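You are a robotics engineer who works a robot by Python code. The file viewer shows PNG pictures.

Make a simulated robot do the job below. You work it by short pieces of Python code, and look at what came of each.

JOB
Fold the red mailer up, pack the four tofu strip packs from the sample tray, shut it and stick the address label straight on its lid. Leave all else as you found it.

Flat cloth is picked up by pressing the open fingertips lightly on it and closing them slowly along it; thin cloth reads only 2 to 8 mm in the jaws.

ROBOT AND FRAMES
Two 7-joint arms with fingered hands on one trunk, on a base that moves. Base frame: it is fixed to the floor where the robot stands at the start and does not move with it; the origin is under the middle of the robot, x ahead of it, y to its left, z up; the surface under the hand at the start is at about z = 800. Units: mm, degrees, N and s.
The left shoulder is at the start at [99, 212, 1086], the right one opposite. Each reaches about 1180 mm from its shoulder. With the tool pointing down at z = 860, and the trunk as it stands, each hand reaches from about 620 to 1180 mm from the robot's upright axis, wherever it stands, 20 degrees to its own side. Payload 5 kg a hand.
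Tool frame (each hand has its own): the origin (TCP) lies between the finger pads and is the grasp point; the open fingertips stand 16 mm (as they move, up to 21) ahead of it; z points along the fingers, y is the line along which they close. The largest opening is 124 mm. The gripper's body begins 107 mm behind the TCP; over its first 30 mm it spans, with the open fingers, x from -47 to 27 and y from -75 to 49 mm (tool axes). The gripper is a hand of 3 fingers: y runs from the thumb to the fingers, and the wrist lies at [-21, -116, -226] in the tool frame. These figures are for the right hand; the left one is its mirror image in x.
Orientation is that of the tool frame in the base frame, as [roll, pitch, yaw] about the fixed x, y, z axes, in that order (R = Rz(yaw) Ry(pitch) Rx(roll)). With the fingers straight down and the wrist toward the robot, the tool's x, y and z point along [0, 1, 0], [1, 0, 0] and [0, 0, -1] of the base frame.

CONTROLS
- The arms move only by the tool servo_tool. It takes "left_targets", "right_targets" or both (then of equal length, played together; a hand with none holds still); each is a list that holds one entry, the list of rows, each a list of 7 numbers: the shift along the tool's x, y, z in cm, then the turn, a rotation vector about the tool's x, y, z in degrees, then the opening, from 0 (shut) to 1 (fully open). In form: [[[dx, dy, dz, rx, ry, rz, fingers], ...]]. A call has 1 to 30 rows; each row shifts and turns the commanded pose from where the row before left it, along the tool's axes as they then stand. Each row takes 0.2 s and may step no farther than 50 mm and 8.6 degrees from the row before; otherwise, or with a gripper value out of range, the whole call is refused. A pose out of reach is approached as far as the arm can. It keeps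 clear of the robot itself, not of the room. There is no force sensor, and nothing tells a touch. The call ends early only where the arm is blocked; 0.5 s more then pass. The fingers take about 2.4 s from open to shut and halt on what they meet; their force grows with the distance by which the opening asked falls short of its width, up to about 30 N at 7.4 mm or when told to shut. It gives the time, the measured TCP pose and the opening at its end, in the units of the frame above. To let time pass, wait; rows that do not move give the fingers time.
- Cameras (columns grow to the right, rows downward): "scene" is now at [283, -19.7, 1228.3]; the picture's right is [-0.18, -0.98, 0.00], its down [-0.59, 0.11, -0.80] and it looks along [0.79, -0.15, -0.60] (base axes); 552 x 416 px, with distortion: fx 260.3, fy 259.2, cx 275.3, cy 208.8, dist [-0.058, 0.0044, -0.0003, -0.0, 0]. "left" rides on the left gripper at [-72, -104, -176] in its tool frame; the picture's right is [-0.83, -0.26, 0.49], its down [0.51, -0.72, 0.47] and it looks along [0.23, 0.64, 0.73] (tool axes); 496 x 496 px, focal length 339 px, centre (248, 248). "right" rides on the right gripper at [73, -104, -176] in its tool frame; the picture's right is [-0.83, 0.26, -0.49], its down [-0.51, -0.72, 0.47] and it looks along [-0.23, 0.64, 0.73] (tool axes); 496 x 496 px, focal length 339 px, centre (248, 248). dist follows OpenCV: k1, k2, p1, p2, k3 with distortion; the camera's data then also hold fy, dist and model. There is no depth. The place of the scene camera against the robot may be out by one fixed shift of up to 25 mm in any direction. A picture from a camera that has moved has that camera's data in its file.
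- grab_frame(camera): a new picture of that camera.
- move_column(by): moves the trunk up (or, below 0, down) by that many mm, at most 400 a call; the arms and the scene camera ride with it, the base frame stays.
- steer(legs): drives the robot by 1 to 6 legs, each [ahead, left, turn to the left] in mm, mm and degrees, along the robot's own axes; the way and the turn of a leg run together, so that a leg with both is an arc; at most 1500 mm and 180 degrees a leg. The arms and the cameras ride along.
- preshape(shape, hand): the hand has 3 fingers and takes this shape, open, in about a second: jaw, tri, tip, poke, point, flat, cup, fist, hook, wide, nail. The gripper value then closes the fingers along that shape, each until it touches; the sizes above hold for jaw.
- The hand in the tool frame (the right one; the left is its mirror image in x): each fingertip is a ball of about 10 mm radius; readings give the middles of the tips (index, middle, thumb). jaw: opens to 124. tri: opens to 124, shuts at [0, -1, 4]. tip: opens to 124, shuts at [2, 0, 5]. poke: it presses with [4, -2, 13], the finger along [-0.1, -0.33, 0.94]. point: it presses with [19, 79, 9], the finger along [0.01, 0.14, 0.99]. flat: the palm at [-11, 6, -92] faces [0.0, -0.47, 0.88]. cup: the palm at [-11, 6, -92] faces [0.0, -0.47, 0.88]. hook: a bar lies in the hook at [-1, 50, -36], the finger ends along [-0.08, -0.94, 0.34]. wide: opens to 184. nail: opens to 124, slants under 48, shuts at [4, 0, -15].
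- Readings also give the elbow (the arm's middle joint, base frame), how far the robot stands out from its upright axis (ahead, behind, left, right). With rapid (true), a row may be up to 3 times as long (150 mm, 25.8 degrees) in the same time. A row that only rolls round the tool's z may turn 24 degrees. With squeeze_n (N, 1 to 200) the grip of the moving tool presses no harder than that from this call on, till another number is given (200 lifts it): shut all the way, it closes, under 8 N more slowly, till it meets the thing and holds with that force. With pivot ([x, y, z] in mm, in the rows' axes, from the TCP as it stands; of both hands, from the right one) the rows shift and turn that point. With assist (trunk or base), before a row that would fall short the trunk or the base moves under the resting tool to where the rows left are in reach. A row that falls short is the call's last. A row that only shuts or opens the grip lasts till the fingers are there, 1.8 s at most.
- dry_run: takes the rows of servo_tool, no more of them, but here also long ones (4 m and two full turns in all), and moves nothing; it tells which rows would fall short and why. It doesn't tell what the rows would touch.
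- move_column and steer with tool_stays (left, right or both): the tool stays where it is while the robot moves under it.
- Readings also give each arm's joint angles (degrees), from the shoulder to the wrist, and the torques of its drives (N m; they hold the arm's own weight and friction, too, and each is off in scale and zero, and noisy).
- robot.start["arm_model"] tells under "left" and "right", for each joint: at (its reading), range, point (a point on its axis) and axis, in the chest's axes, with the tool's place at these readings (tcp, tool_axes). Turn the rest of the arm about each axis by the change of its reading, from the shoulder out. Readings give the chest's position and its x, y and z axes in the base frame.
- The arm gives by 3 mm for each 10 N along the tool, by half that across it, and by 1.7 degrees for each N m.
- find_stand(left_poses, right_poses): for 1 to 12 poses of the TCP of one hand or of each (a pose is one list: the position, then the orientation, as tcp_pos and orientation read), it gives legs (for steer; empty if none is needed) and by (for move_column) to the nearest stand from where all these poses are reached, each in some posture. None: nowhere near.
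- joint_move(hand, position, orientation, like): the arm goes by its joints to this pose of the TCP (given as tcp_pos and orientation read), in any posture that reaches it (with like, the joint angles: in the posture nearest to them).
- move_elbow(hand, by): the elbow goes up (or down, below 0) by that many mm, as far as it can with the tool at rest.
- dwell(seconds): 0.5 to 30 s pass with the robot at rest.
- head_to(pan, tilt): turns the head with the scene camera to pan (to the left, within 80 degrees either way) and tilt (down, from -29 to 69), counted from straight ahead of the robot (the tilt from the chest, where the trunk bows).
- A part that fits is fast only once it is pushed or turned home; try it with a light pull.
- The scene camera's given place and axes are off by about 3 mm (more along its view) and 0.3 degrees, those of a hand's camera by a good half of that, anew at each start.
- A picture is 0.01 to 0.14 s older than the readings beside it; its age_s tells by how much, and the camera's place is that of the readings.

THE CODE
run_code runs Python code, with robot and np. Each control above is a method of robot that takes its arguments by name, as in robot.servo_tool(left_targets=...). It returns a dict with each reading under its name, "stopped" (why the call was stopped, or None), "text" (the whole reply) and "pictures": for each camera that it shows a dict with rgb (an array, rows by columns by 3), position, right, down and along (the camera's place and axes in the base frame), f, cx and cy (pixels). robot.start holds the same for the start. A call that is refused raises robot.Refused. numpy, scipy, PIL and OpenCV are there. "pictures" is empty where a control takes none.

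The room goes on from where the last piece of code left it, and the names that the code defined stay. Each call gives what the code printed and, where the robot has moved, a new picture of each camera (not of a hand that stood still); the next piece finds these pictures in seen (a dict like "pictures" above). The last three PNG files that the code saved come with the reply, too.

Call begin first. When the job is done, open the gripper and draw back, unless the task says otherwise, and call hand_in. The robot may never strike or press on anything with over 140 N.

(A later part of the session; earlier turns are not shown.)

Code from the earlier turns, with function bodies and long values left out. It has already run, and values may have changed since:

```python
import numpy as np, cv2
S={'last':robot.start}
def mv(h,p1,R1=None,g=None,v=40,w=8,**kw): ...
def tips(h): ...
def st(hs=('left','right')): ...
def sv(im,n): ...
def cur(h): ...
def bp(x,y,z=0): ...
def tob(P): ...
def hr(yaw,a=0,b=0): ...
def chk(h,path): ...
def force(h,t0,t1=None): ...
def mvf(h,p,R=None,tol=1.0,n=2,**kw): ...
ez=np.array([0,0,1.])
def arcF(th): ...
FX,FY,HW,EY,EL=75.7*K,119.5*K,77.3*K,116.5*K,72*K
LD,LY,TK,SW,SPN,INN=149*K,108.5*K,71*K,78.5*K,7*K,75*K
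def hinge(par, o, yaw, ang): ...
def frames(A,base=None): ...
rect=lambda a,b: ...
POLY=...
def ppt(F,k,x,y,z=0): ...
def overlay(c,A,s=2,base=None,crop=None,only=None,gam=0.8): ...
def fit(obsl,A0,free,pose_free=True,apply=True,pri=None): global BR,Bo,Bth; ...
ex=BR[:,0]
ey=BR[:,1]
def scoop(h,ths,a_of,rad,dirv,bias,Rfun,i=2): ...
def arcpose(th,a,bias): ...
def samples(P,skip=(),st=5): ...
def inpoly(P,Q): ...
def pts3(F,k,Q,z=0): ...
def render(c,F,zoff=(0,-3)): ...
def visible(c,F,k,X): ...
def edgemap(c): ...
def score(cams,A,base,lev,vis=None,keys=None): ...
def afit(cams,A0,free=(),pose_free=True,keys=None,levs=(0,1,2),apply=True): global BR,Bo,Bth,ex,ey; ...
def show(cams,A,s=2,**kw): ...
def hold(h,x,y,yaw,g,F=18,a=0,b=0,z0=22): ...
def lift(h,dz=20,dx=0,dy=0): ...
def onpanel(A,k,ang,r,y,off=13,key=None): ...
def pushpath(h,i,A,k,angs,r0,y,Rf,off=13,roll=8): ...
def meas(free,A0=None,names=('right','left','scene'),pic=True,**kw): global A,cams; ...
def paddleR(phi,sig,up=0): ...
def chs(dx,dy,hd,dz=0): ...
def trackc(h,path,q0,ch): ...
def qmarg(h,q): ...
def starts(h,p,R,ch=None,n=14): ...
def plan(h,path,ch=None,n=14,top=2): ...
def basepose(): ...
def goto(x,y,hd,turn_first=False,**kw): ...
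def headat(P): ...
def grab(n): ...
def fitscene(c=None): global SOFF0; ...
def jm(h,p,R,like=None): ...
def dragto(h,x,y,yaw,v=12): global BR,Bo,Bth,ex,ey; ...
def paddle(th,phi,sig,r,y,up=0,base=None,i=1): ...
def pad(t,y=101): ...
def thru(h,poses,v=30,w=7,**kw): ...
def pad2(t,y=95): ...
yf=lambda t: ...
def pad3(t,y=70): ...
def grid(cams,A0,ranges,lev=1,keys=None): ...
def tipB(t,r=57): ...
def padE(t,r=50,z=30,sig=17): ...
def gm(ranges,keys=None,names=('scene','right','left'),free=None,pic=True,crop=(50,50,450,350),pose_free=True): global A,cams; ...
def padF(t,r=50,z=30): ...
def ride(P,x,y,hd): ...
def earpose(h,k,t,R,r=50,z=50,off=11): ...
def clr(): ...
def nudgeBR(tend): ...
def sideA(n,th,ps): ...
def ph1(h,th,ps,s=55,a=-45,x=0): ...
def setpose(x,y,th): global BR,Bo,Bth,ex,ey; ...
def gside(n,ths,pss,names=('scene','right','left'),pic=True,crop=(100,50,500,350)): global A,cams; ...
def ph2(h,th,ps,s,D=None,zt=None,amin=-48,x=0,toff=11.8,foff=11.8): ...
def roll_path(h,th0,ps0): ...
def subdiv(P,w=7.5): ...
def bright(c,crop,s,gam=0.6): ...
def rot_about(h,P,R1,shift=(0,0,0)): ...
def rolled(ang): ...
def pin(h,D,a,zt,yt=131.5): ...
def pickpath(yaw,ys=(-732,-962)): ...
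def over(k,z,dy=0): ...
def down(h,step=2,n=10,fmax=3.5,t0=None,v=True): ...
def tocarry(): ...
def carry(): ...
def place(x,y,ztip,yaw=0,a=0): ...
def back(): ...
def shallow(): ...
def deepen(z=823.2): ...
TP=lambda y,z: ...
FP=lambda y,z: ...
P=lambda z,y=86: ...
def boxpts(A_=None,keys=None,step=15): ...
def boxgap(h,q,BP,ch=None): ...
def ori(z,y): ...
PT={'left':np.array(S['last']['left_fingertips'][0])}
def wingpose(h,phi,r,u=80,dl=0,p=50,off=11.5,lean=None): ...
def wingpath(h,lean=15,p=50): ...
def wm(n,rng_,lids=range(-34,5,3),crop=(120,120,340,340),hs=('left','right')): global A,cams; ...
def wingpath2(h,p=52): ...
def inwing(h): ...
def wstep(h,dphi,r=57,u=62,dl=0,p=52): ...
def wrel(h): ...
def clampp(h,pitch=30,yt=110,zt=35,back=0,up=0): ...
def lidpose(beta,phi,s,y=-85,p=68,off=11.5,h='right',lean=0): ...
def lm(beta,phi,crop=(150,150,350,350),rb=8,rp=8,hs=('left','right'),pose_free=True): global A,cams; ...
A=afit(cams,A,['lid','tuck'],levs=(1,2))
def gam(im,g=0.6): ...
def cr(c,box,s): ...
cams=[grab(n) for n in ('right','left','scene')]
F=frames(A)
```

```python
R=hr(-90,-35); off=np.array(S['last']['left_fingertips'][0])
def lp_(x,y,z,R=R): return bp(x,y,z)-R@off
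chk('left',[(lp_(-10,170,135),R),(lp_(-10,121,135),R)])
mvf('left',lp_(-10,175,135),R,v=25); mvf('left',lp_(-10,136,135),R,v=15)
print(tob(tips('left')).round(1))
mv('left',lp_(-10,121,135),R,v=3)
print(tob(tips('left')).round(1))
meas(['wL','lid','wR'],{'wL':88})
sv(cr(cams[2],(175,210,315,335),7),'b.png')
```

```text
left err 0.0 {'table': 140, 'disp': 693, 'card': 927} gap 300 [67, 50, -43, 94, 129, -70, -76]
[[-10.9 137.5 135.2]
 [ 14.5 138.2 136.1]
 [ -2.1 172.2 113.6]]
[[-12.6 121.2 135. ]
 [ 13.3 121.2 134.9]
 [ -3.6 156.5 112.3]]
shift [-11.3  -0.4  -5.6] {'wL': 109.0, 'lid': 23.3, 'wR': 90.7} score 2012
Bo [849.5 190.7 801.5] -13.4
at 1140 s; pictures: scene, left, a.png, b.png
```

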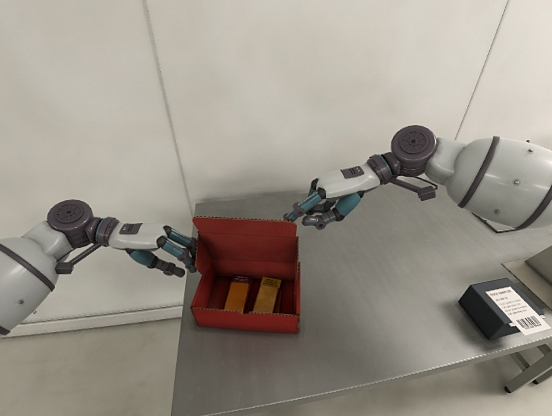

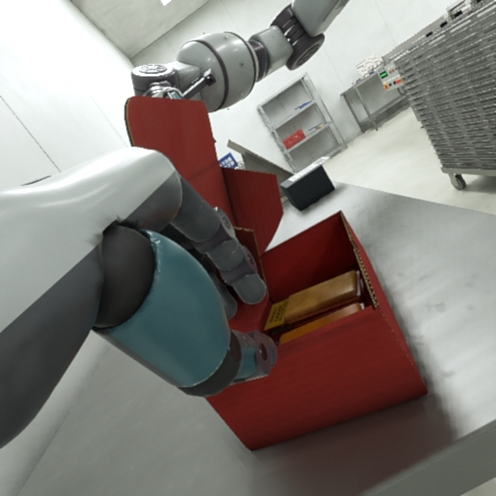

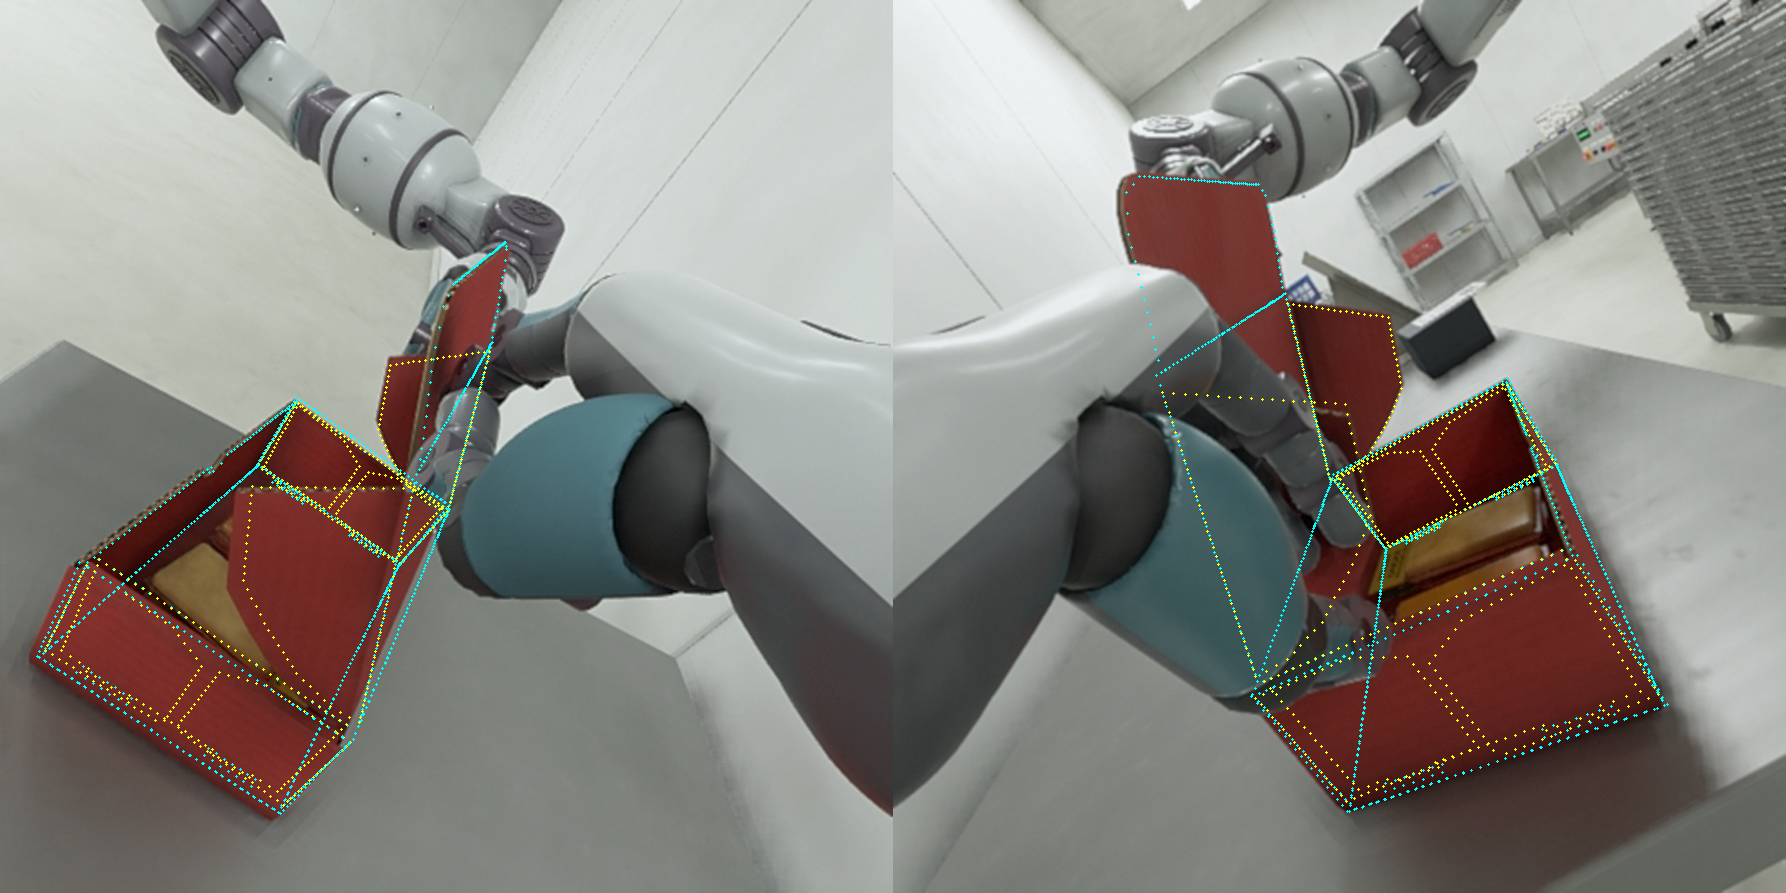

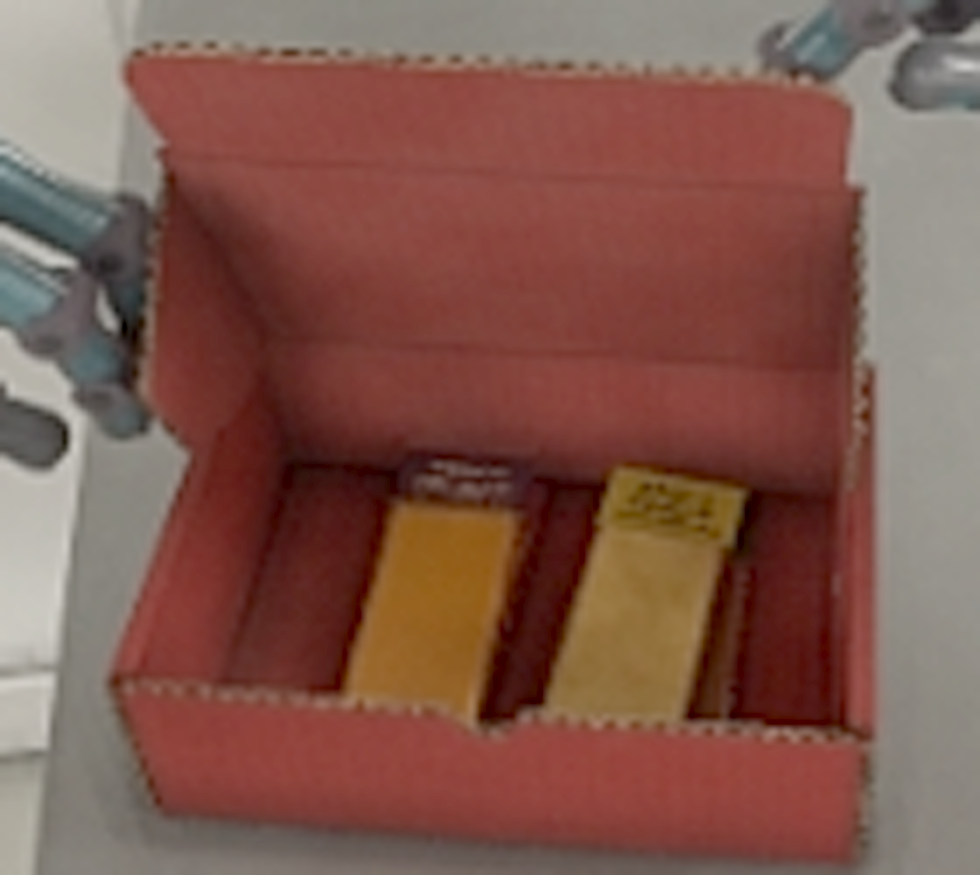

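```python
A['wL']=88;A['wR']=88
A=afit(cams,A,['lid','tuck','wR','wL'],levs=(0,1,2))
sv(np.hstack([overlay(c,A,1.8) for c in cams[:2]]),'a.png')
sv(overlay(cams[2],A,6,crop=(170,190,330,345)),'b.png')
F=frames(A)
print(tob(tips('right')).round(1),(np.linalg.inv(F['tuck'])@np.r_[tips('right')[0],1]).round(1))
print(tob(tips('left')).round(1),[(np.linalg.inv(F['wL'])@np.r_[t,1]).round(1) for t in tips('left')])
```

```text
shift [0.  0.4 0.3] {'lid': 27.3, 'tuck': -8.3, 'wR': 84.3, 'wL': 128.3} score 2064
Bo [849.5 191.1 801.5] -13.2
[[  20.6  -82.   245.9]
 [  72.  -180.9  277.4]
 [  25.5 -131.6  260.6]] [ 29.2 -82.  -15.    1. ]
[[-12.8 122.1 135. ]
 [ 13.  124.5 134.9]
 [ -7.1 158.1 112.3]] [array([ 38.1, -90.9, -46.3,   1. ]), array([ 18.3, -79.8, -33.8,   1. ]), array([ 19.4, -68. , -77.4,   1. ])]
at 1140 s; pictures: a.png, b.png
```

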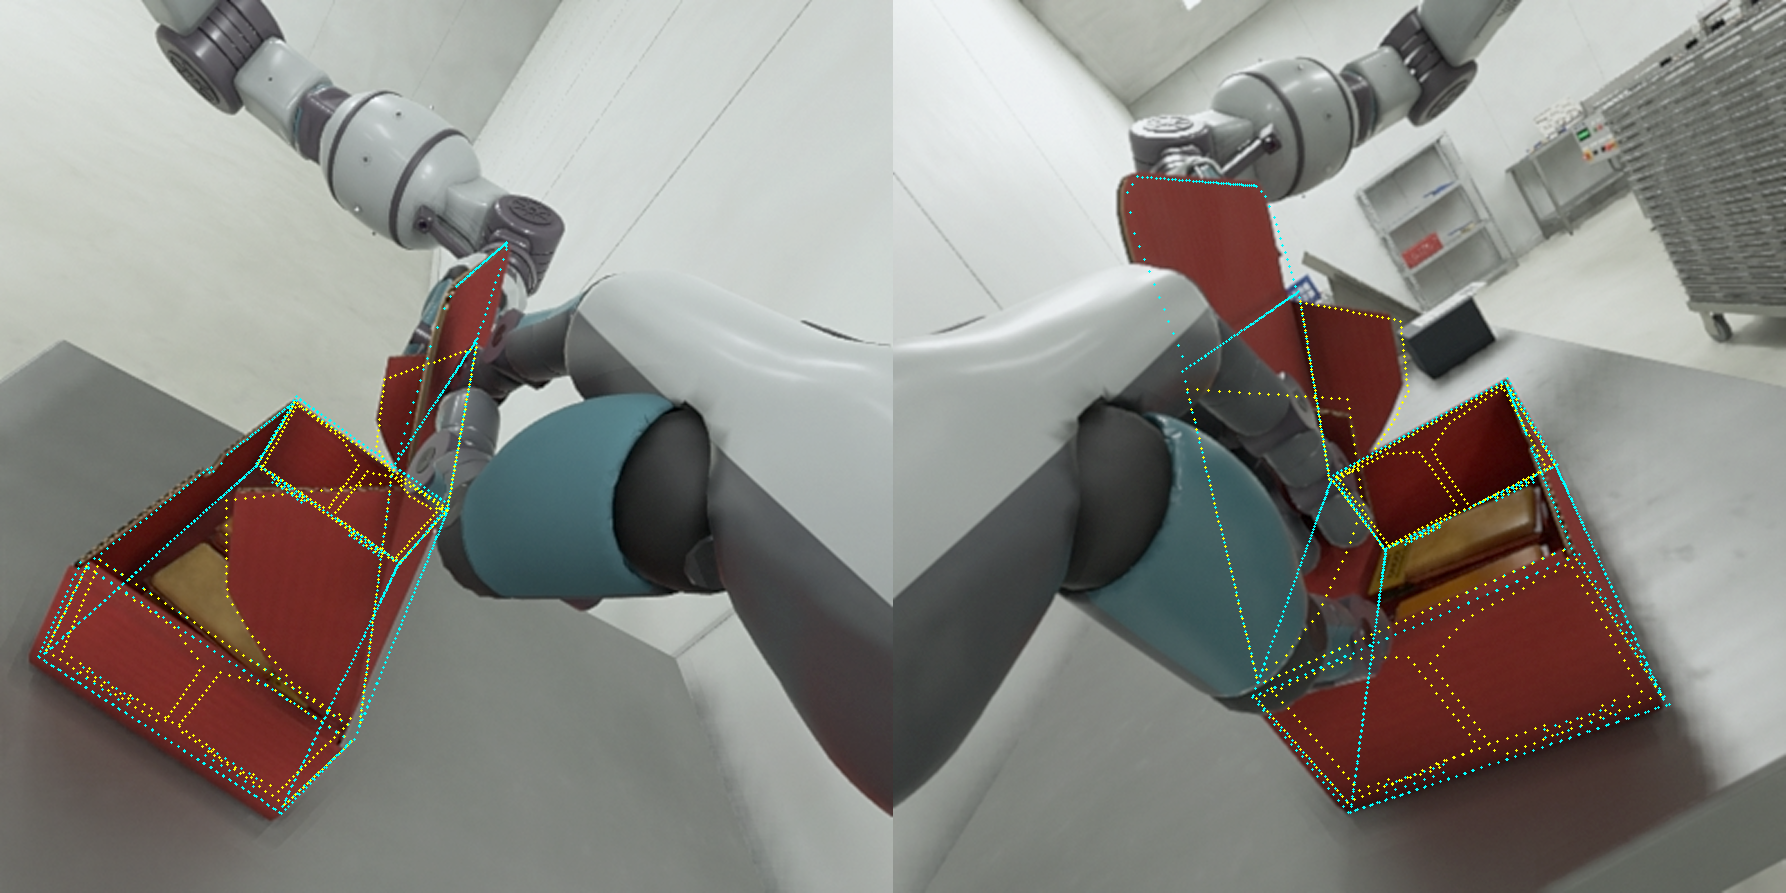

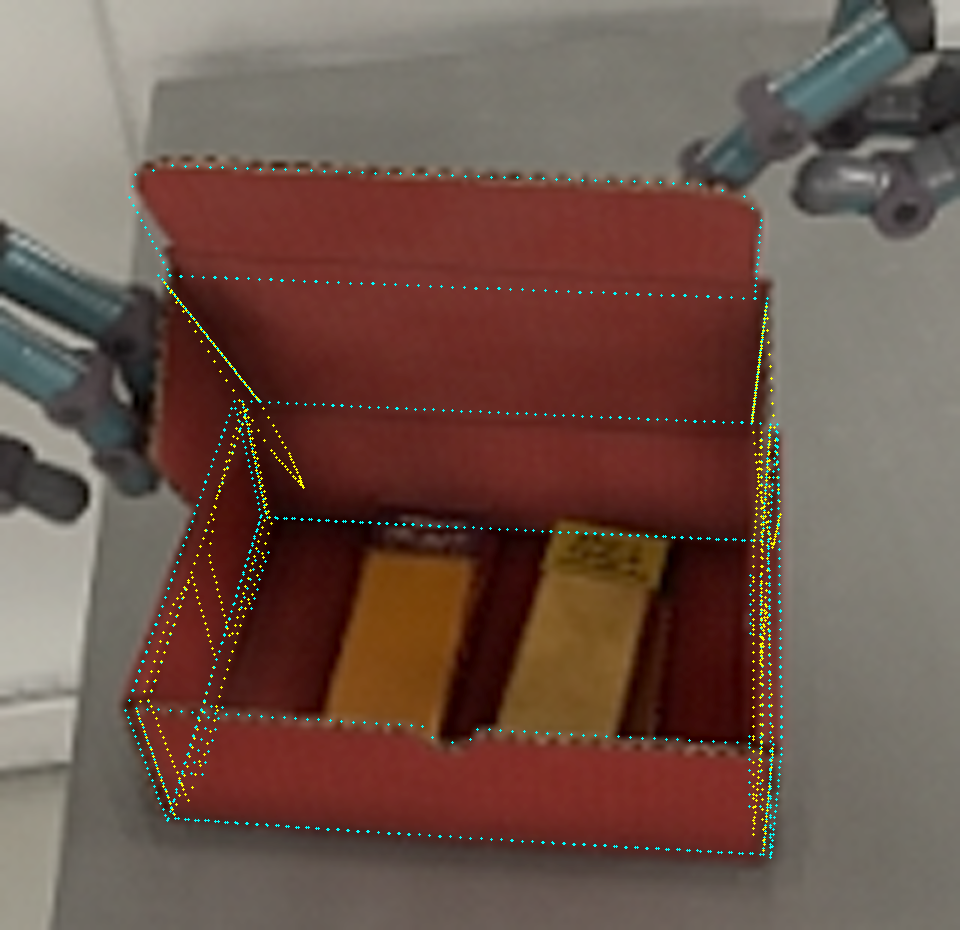

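```python
A.update(lid=23,tuck=5,wL=87,wR=88); setpose(849.5,190.6,-13.3)
def fpose(x,z,y=-84,p=68,h='right'):
    p_=np.radians(p); R=ori(ey*np.cos(p_)-ez*np.sin(p_),ez)
    return bp(x,y,z)-R@PT[h],R
def betaof(t,off=11.5):
    x,z=t[0]-78,t[2]-79; r=np.hypot(x,z)
    return np.degrees(np.arctan2(z,-x)-np.arcsin(off/r)), r
path=[fpose(20,235),fpose(18,200),fpose(15,175)]
chk('right',path)
thru('right',path[:2],v=6)
print(tob(tips('right')).round(1),betaof(tob(tips('right')[0])))
b=betaof(tob(tips('right')[0]))[0]
A['lid']=180-A['B']-b
cams=[grab(n) for n in ('right','left','scene')]
sv(np.hstack([overlay(c,A,1.8) for c in cams[:2]]),'a.png')
sv(np.hstack([overlay(cams[2],A,5.5,crop=(170,190,330,345)),cr(cams[2],(170,190,330,345),5.5)]),'b.png')
```

```text
right err 0.1 {'table': 170, 'disp': 163, 'card': 243} gap 292 [91, 67, -76, 113, 122, -39, -55]
[[  17.3  -84.8  202.8]
 [  50.9 -190.8  233.2]
 [  13.3 -134.3  217. ]] (np.float64(59.07687689040723), np.float64(137.88268433380455))
at 1143 s; pictures: scene, right, a.png, b.png
```

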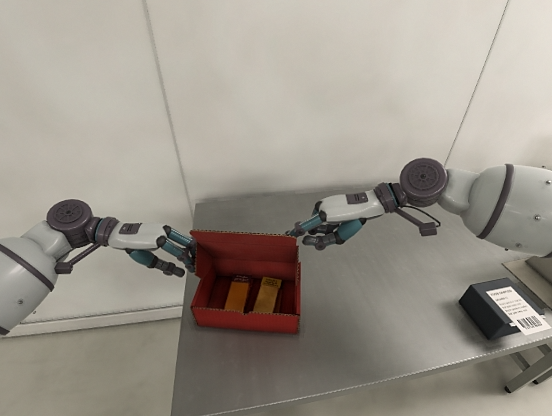

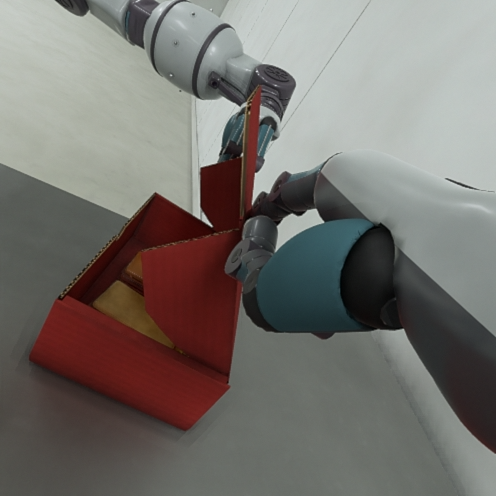

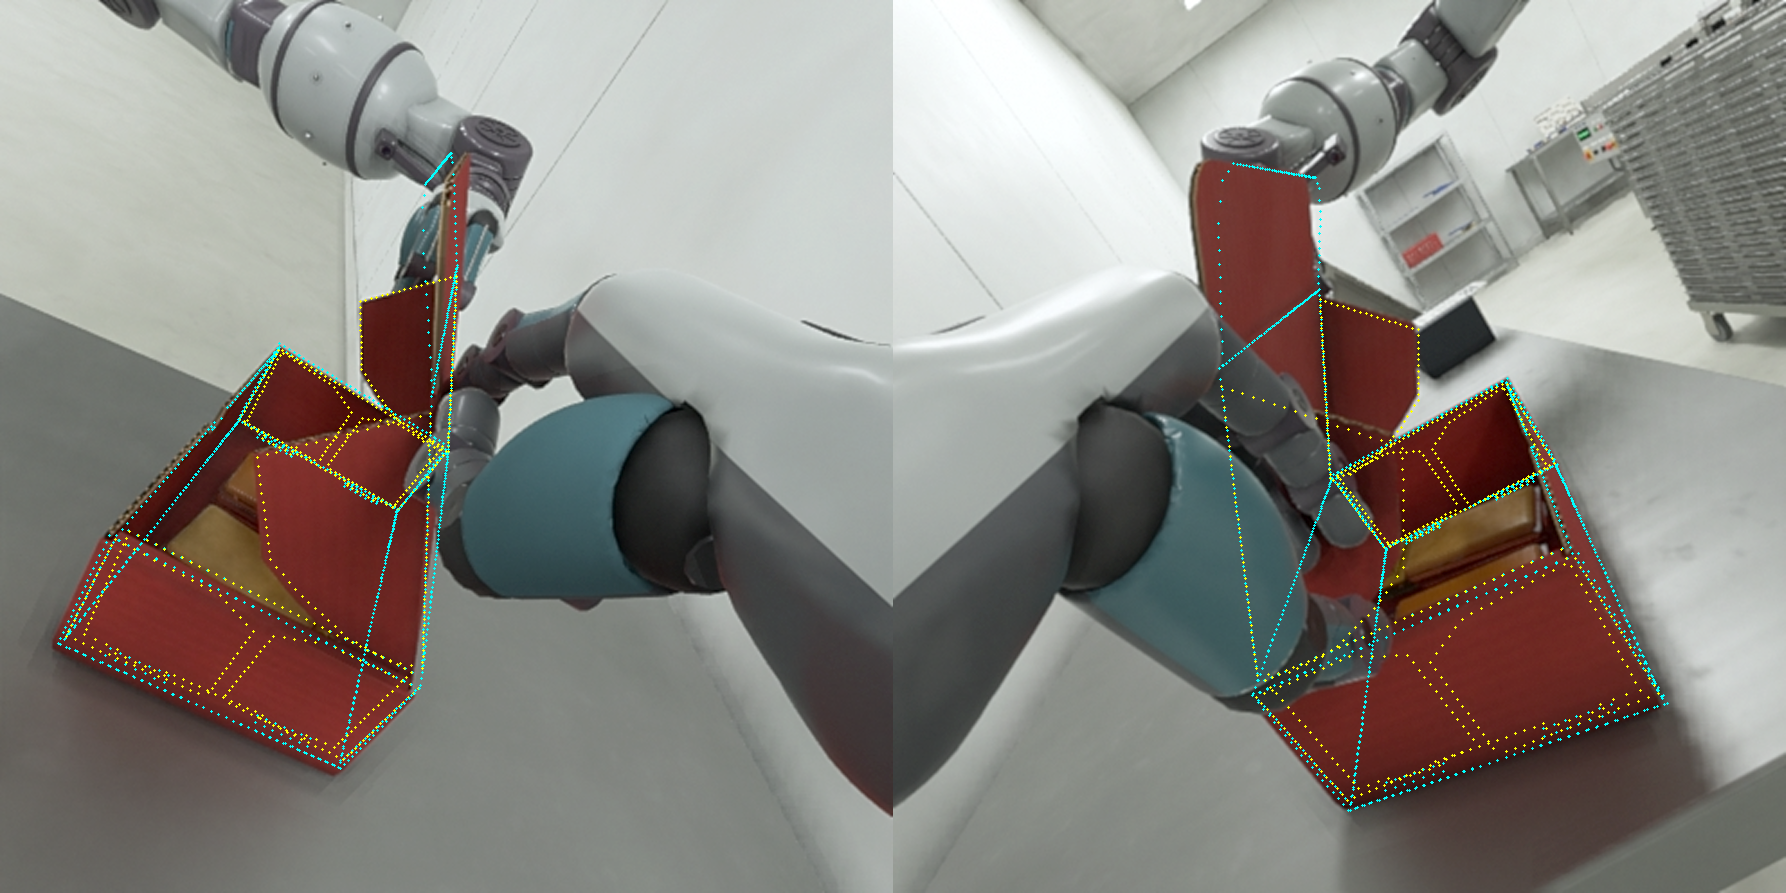

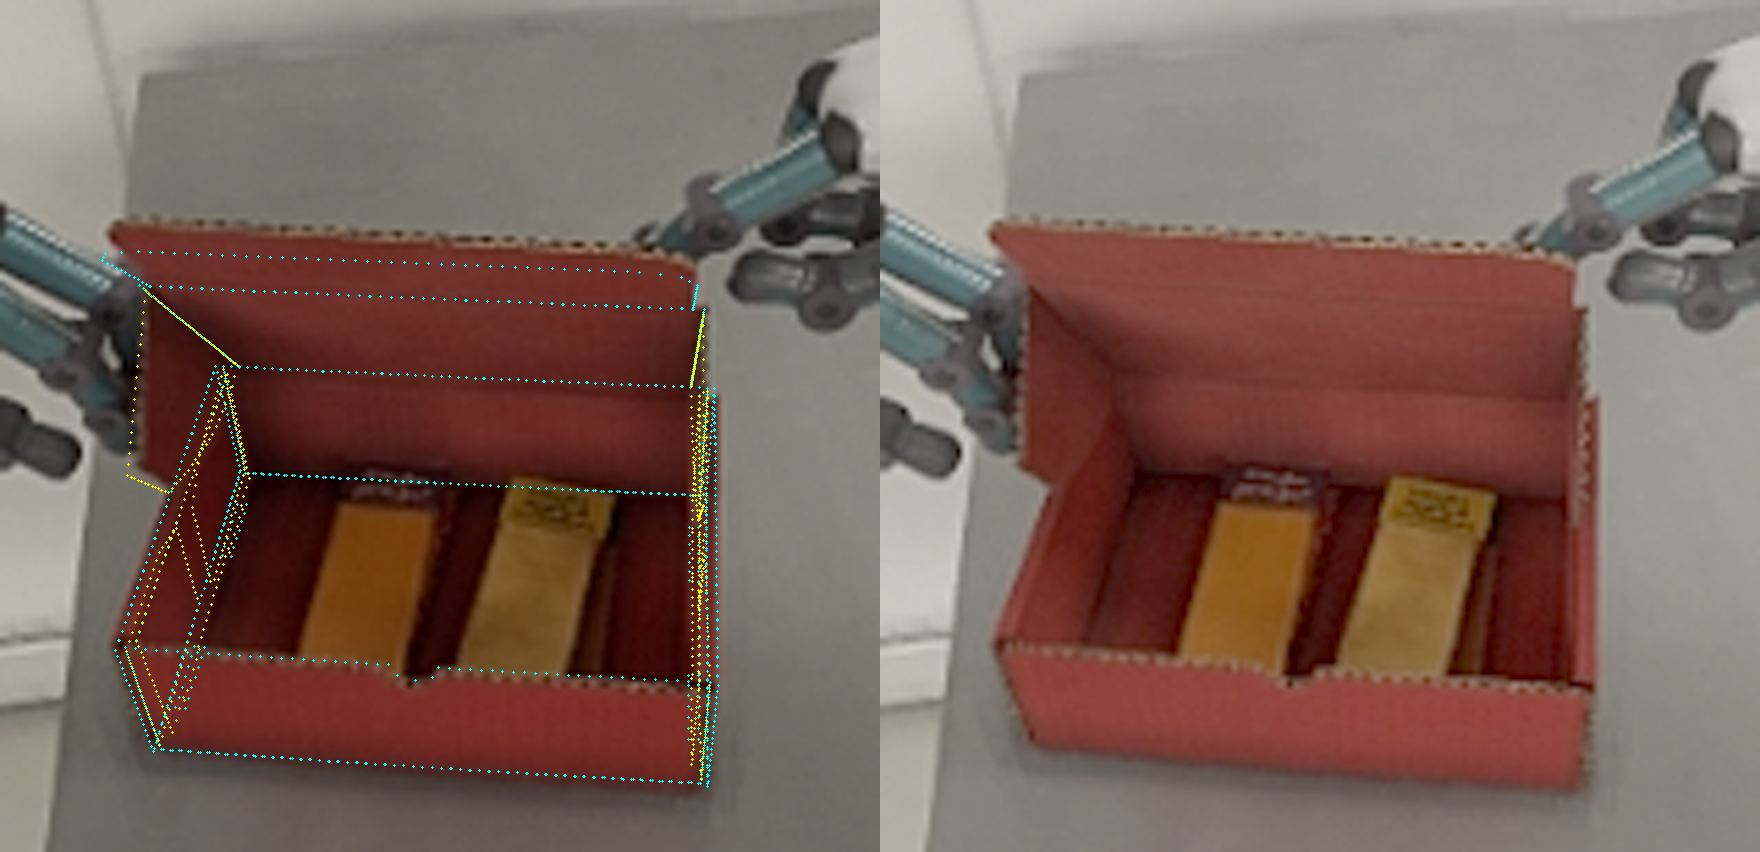

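```python
A.update(tuck=-2,wL=91,wR=87)
def lshow(crop=(170,190,330,345),fit=False):
    global cams,A
    cams=[grab(n) for n in ('right','left','scene')]
    if fit: A=afit(cams,A,[],levs=(1,2))
    sv(np.hstack([overlay(c,A,1.8) for c in cams[:2]]),'a.png')
    sv(np.hstack([overlay(cams[2],A,5.5,crop=crop),cr(cams[2],crop,5.5)]),'b.png')
    sv(np.hstack([cr(c,(0,0,496,496),1.8) for c in cams[:2]]),'c.png')
t0=np.array(S['last']['right_joint torques'])
thru('right',[fpose(14,175),fpose(11,165)],v=4)
print(tob(tips('right')).round(1),betaof(tob(tips('right')[0])),force('right',t0).round(1))
A['lid']=180-A['B']-betaof(tob(tips('right')[0]))[0]
lshow()
```

```text
[[   7.3  -84.5  165. ]
 [  40.9 -190.3  197.5]
 [   3.6 -133.6  181.1]] (np.float64(44.633231872352646), np.float64(111.31615544154693)) [-0.4 -1.2  3. ]
at 1145 s; pictures: scene, right, a.png, b.png, c.png
```

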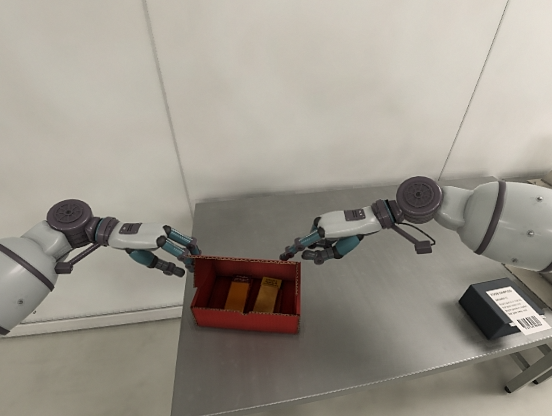

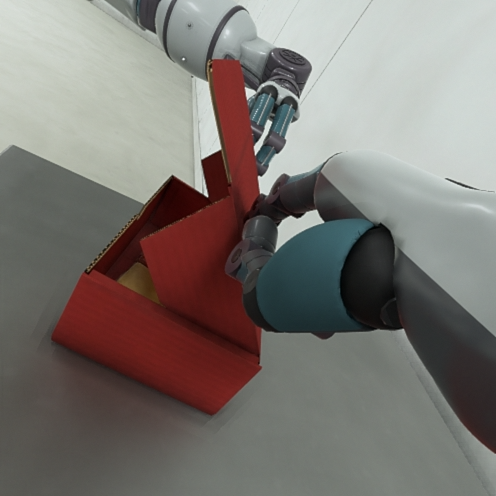

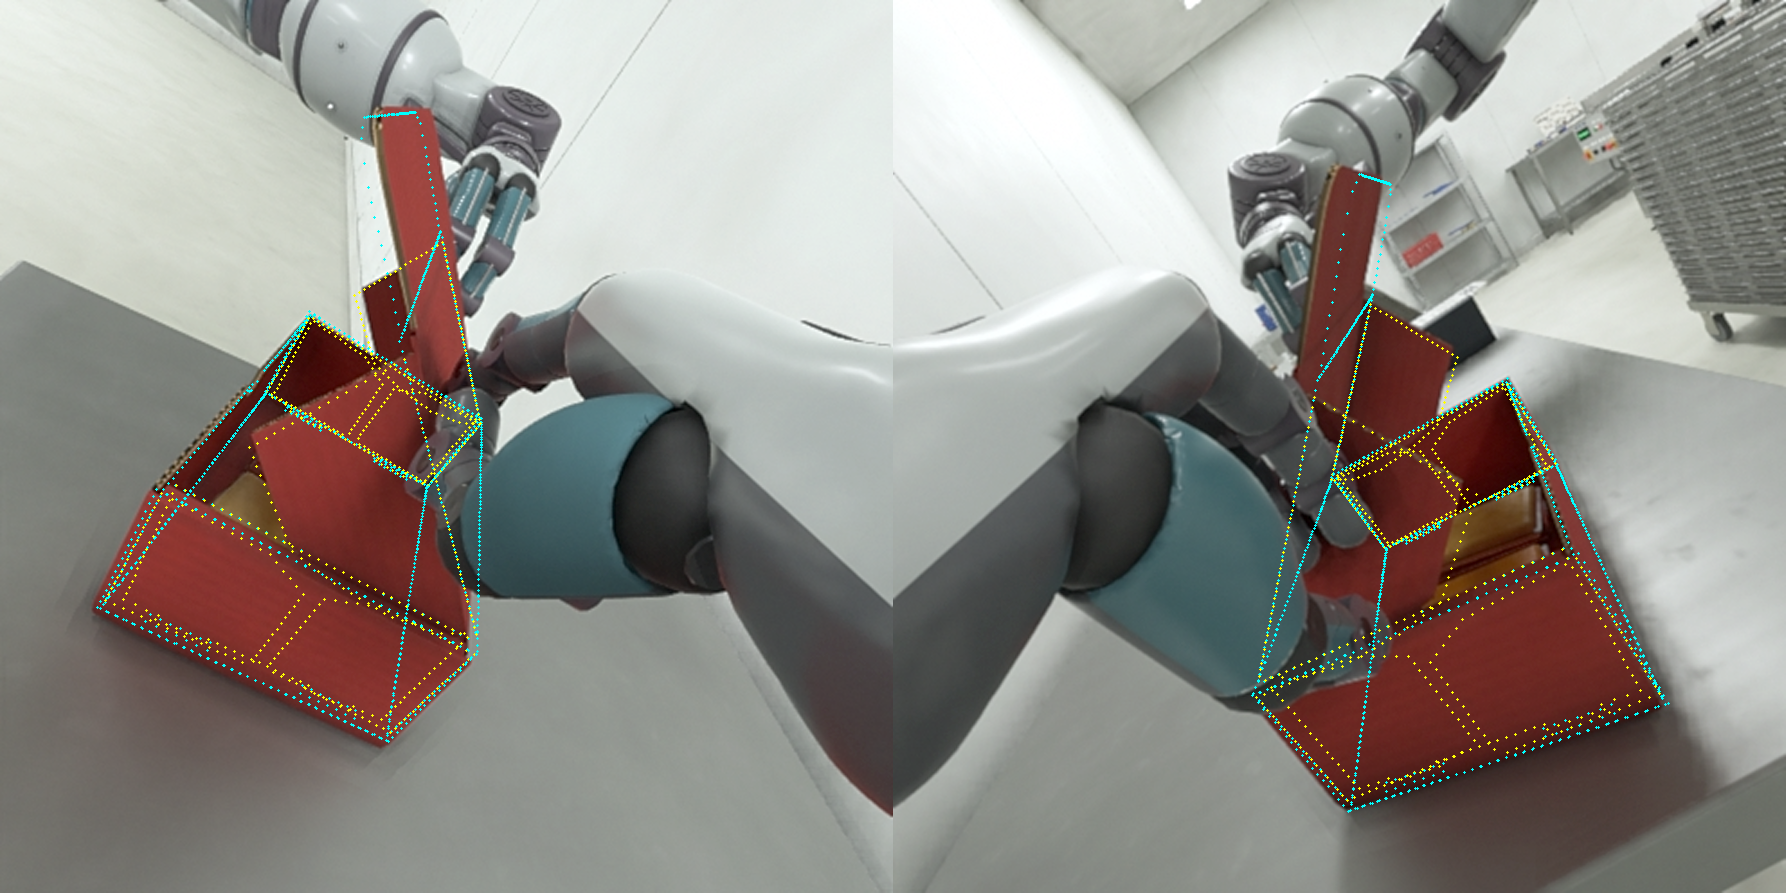

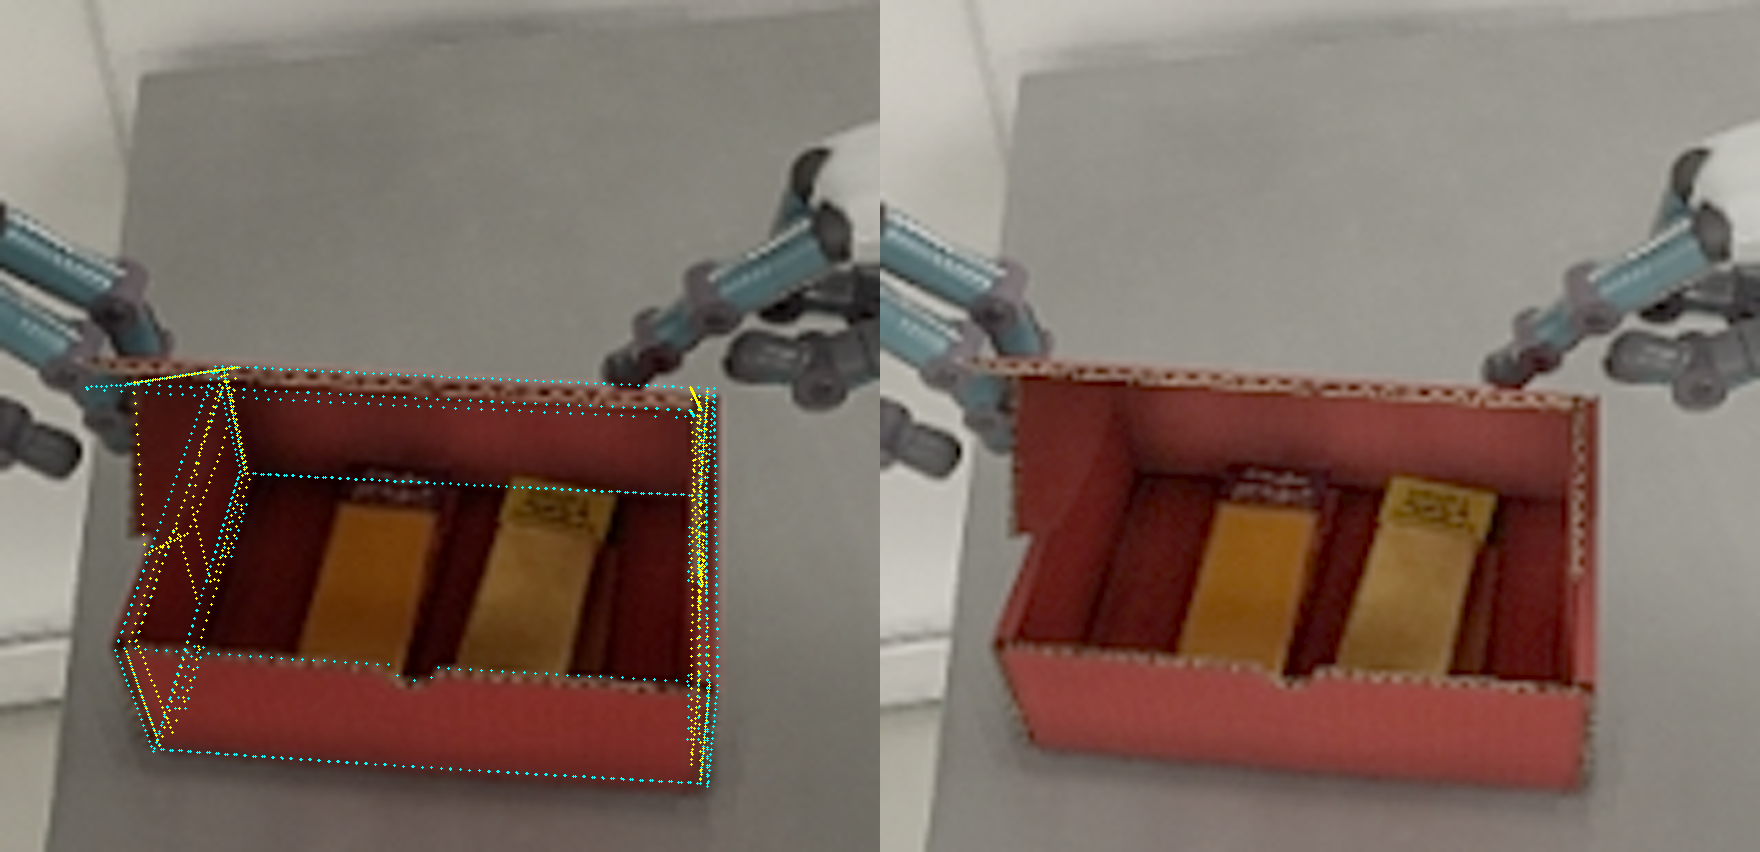

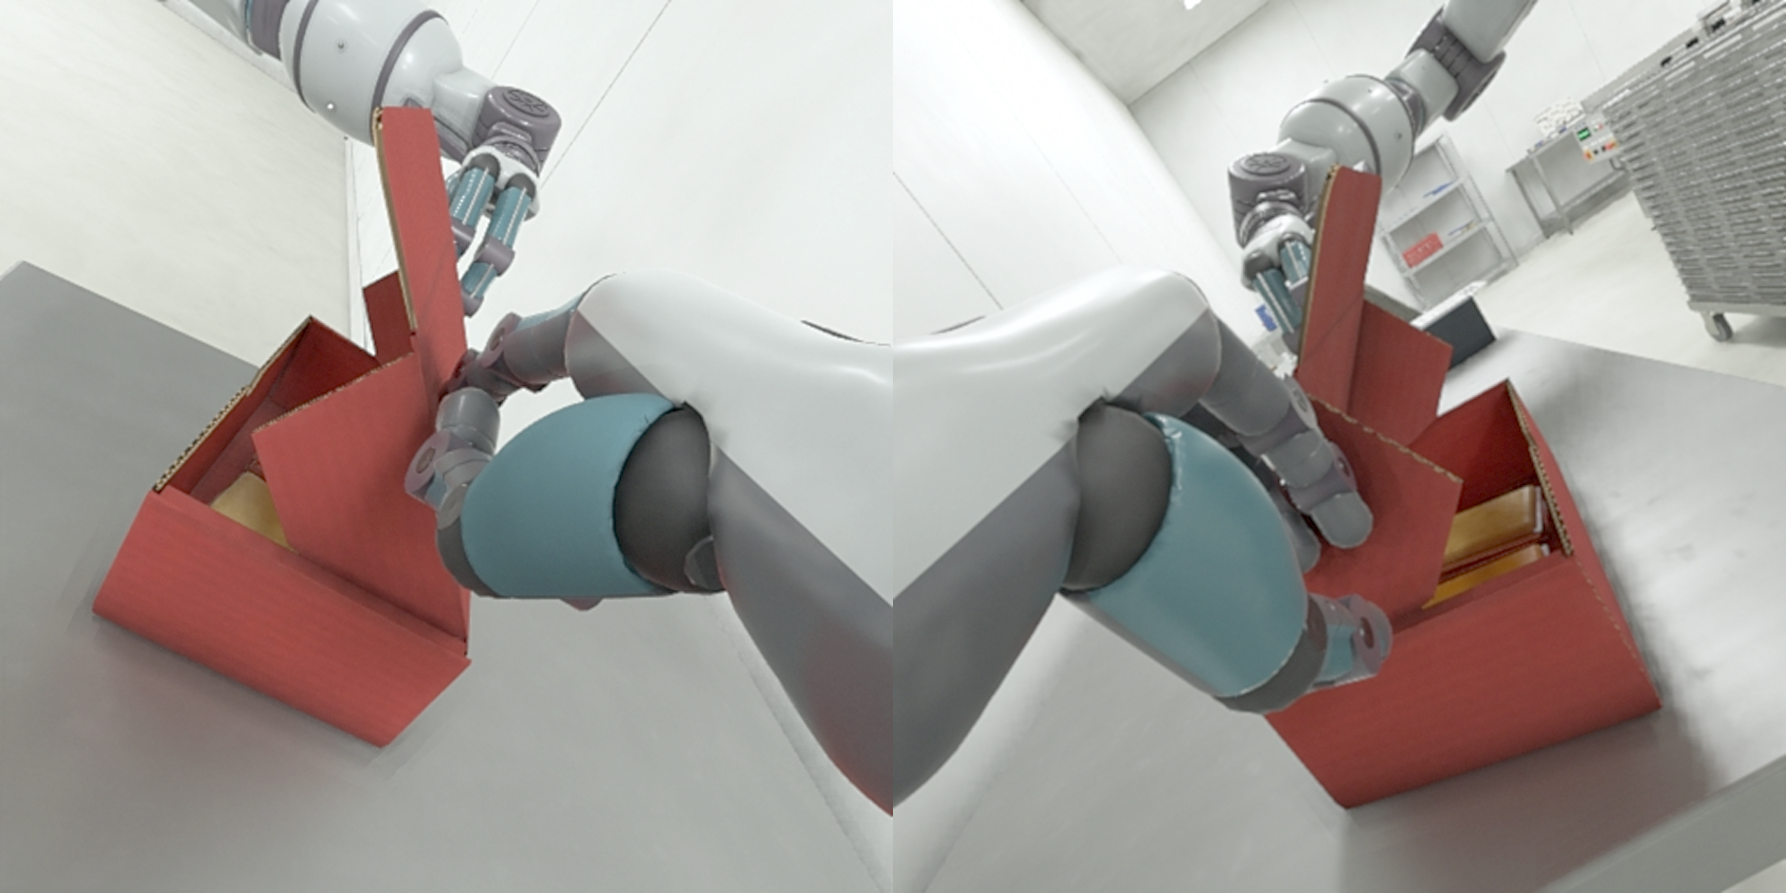

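```python
mv('left',cur('left')[0]+ey*70+ex*20,v=12)
t0=np.array(S['last']['right_joint torques'])
path=[fpose(3,152),fpose(-5,137),fpose(-12,122),fpose(-15,115)]
chk('right',path)
for p,R in path:
    mv('right',p,R,v=5)
    print(tob(tips('right'))[0].round(1),np.round(betaof(tob(tips('right')[0])),1),force('right',t0).round(1))
A['lid']=180-A['B']-betaof(tob(tips('right')[0]))[0]-1
A['wL']=A['wR']=89
lshow()
```

```text
right err 0.3 {'table': 110, 'disp': 121, 'card': 243} gap 358 [86, 67, -78, 115, 120, -34, -59]
[ -0.6 -84.1 155.7] [ 38.3 109.8] [-1.  -0.5  2.3]
[ -8.5 -81.3 140.9] [ 29.4 106.4] [-0.4 -0.1  2.7]
[-16.2 -84.8 125.1] [ 19.8 104.9] [-0.4 -0.2  2.5]
[-17.  -85.5 117.1] [ 15.4 102.3] [-0.3 -0.   2.9]
at 1152 s; pictures: scene, right, left, a.png, b.png, c.png
```

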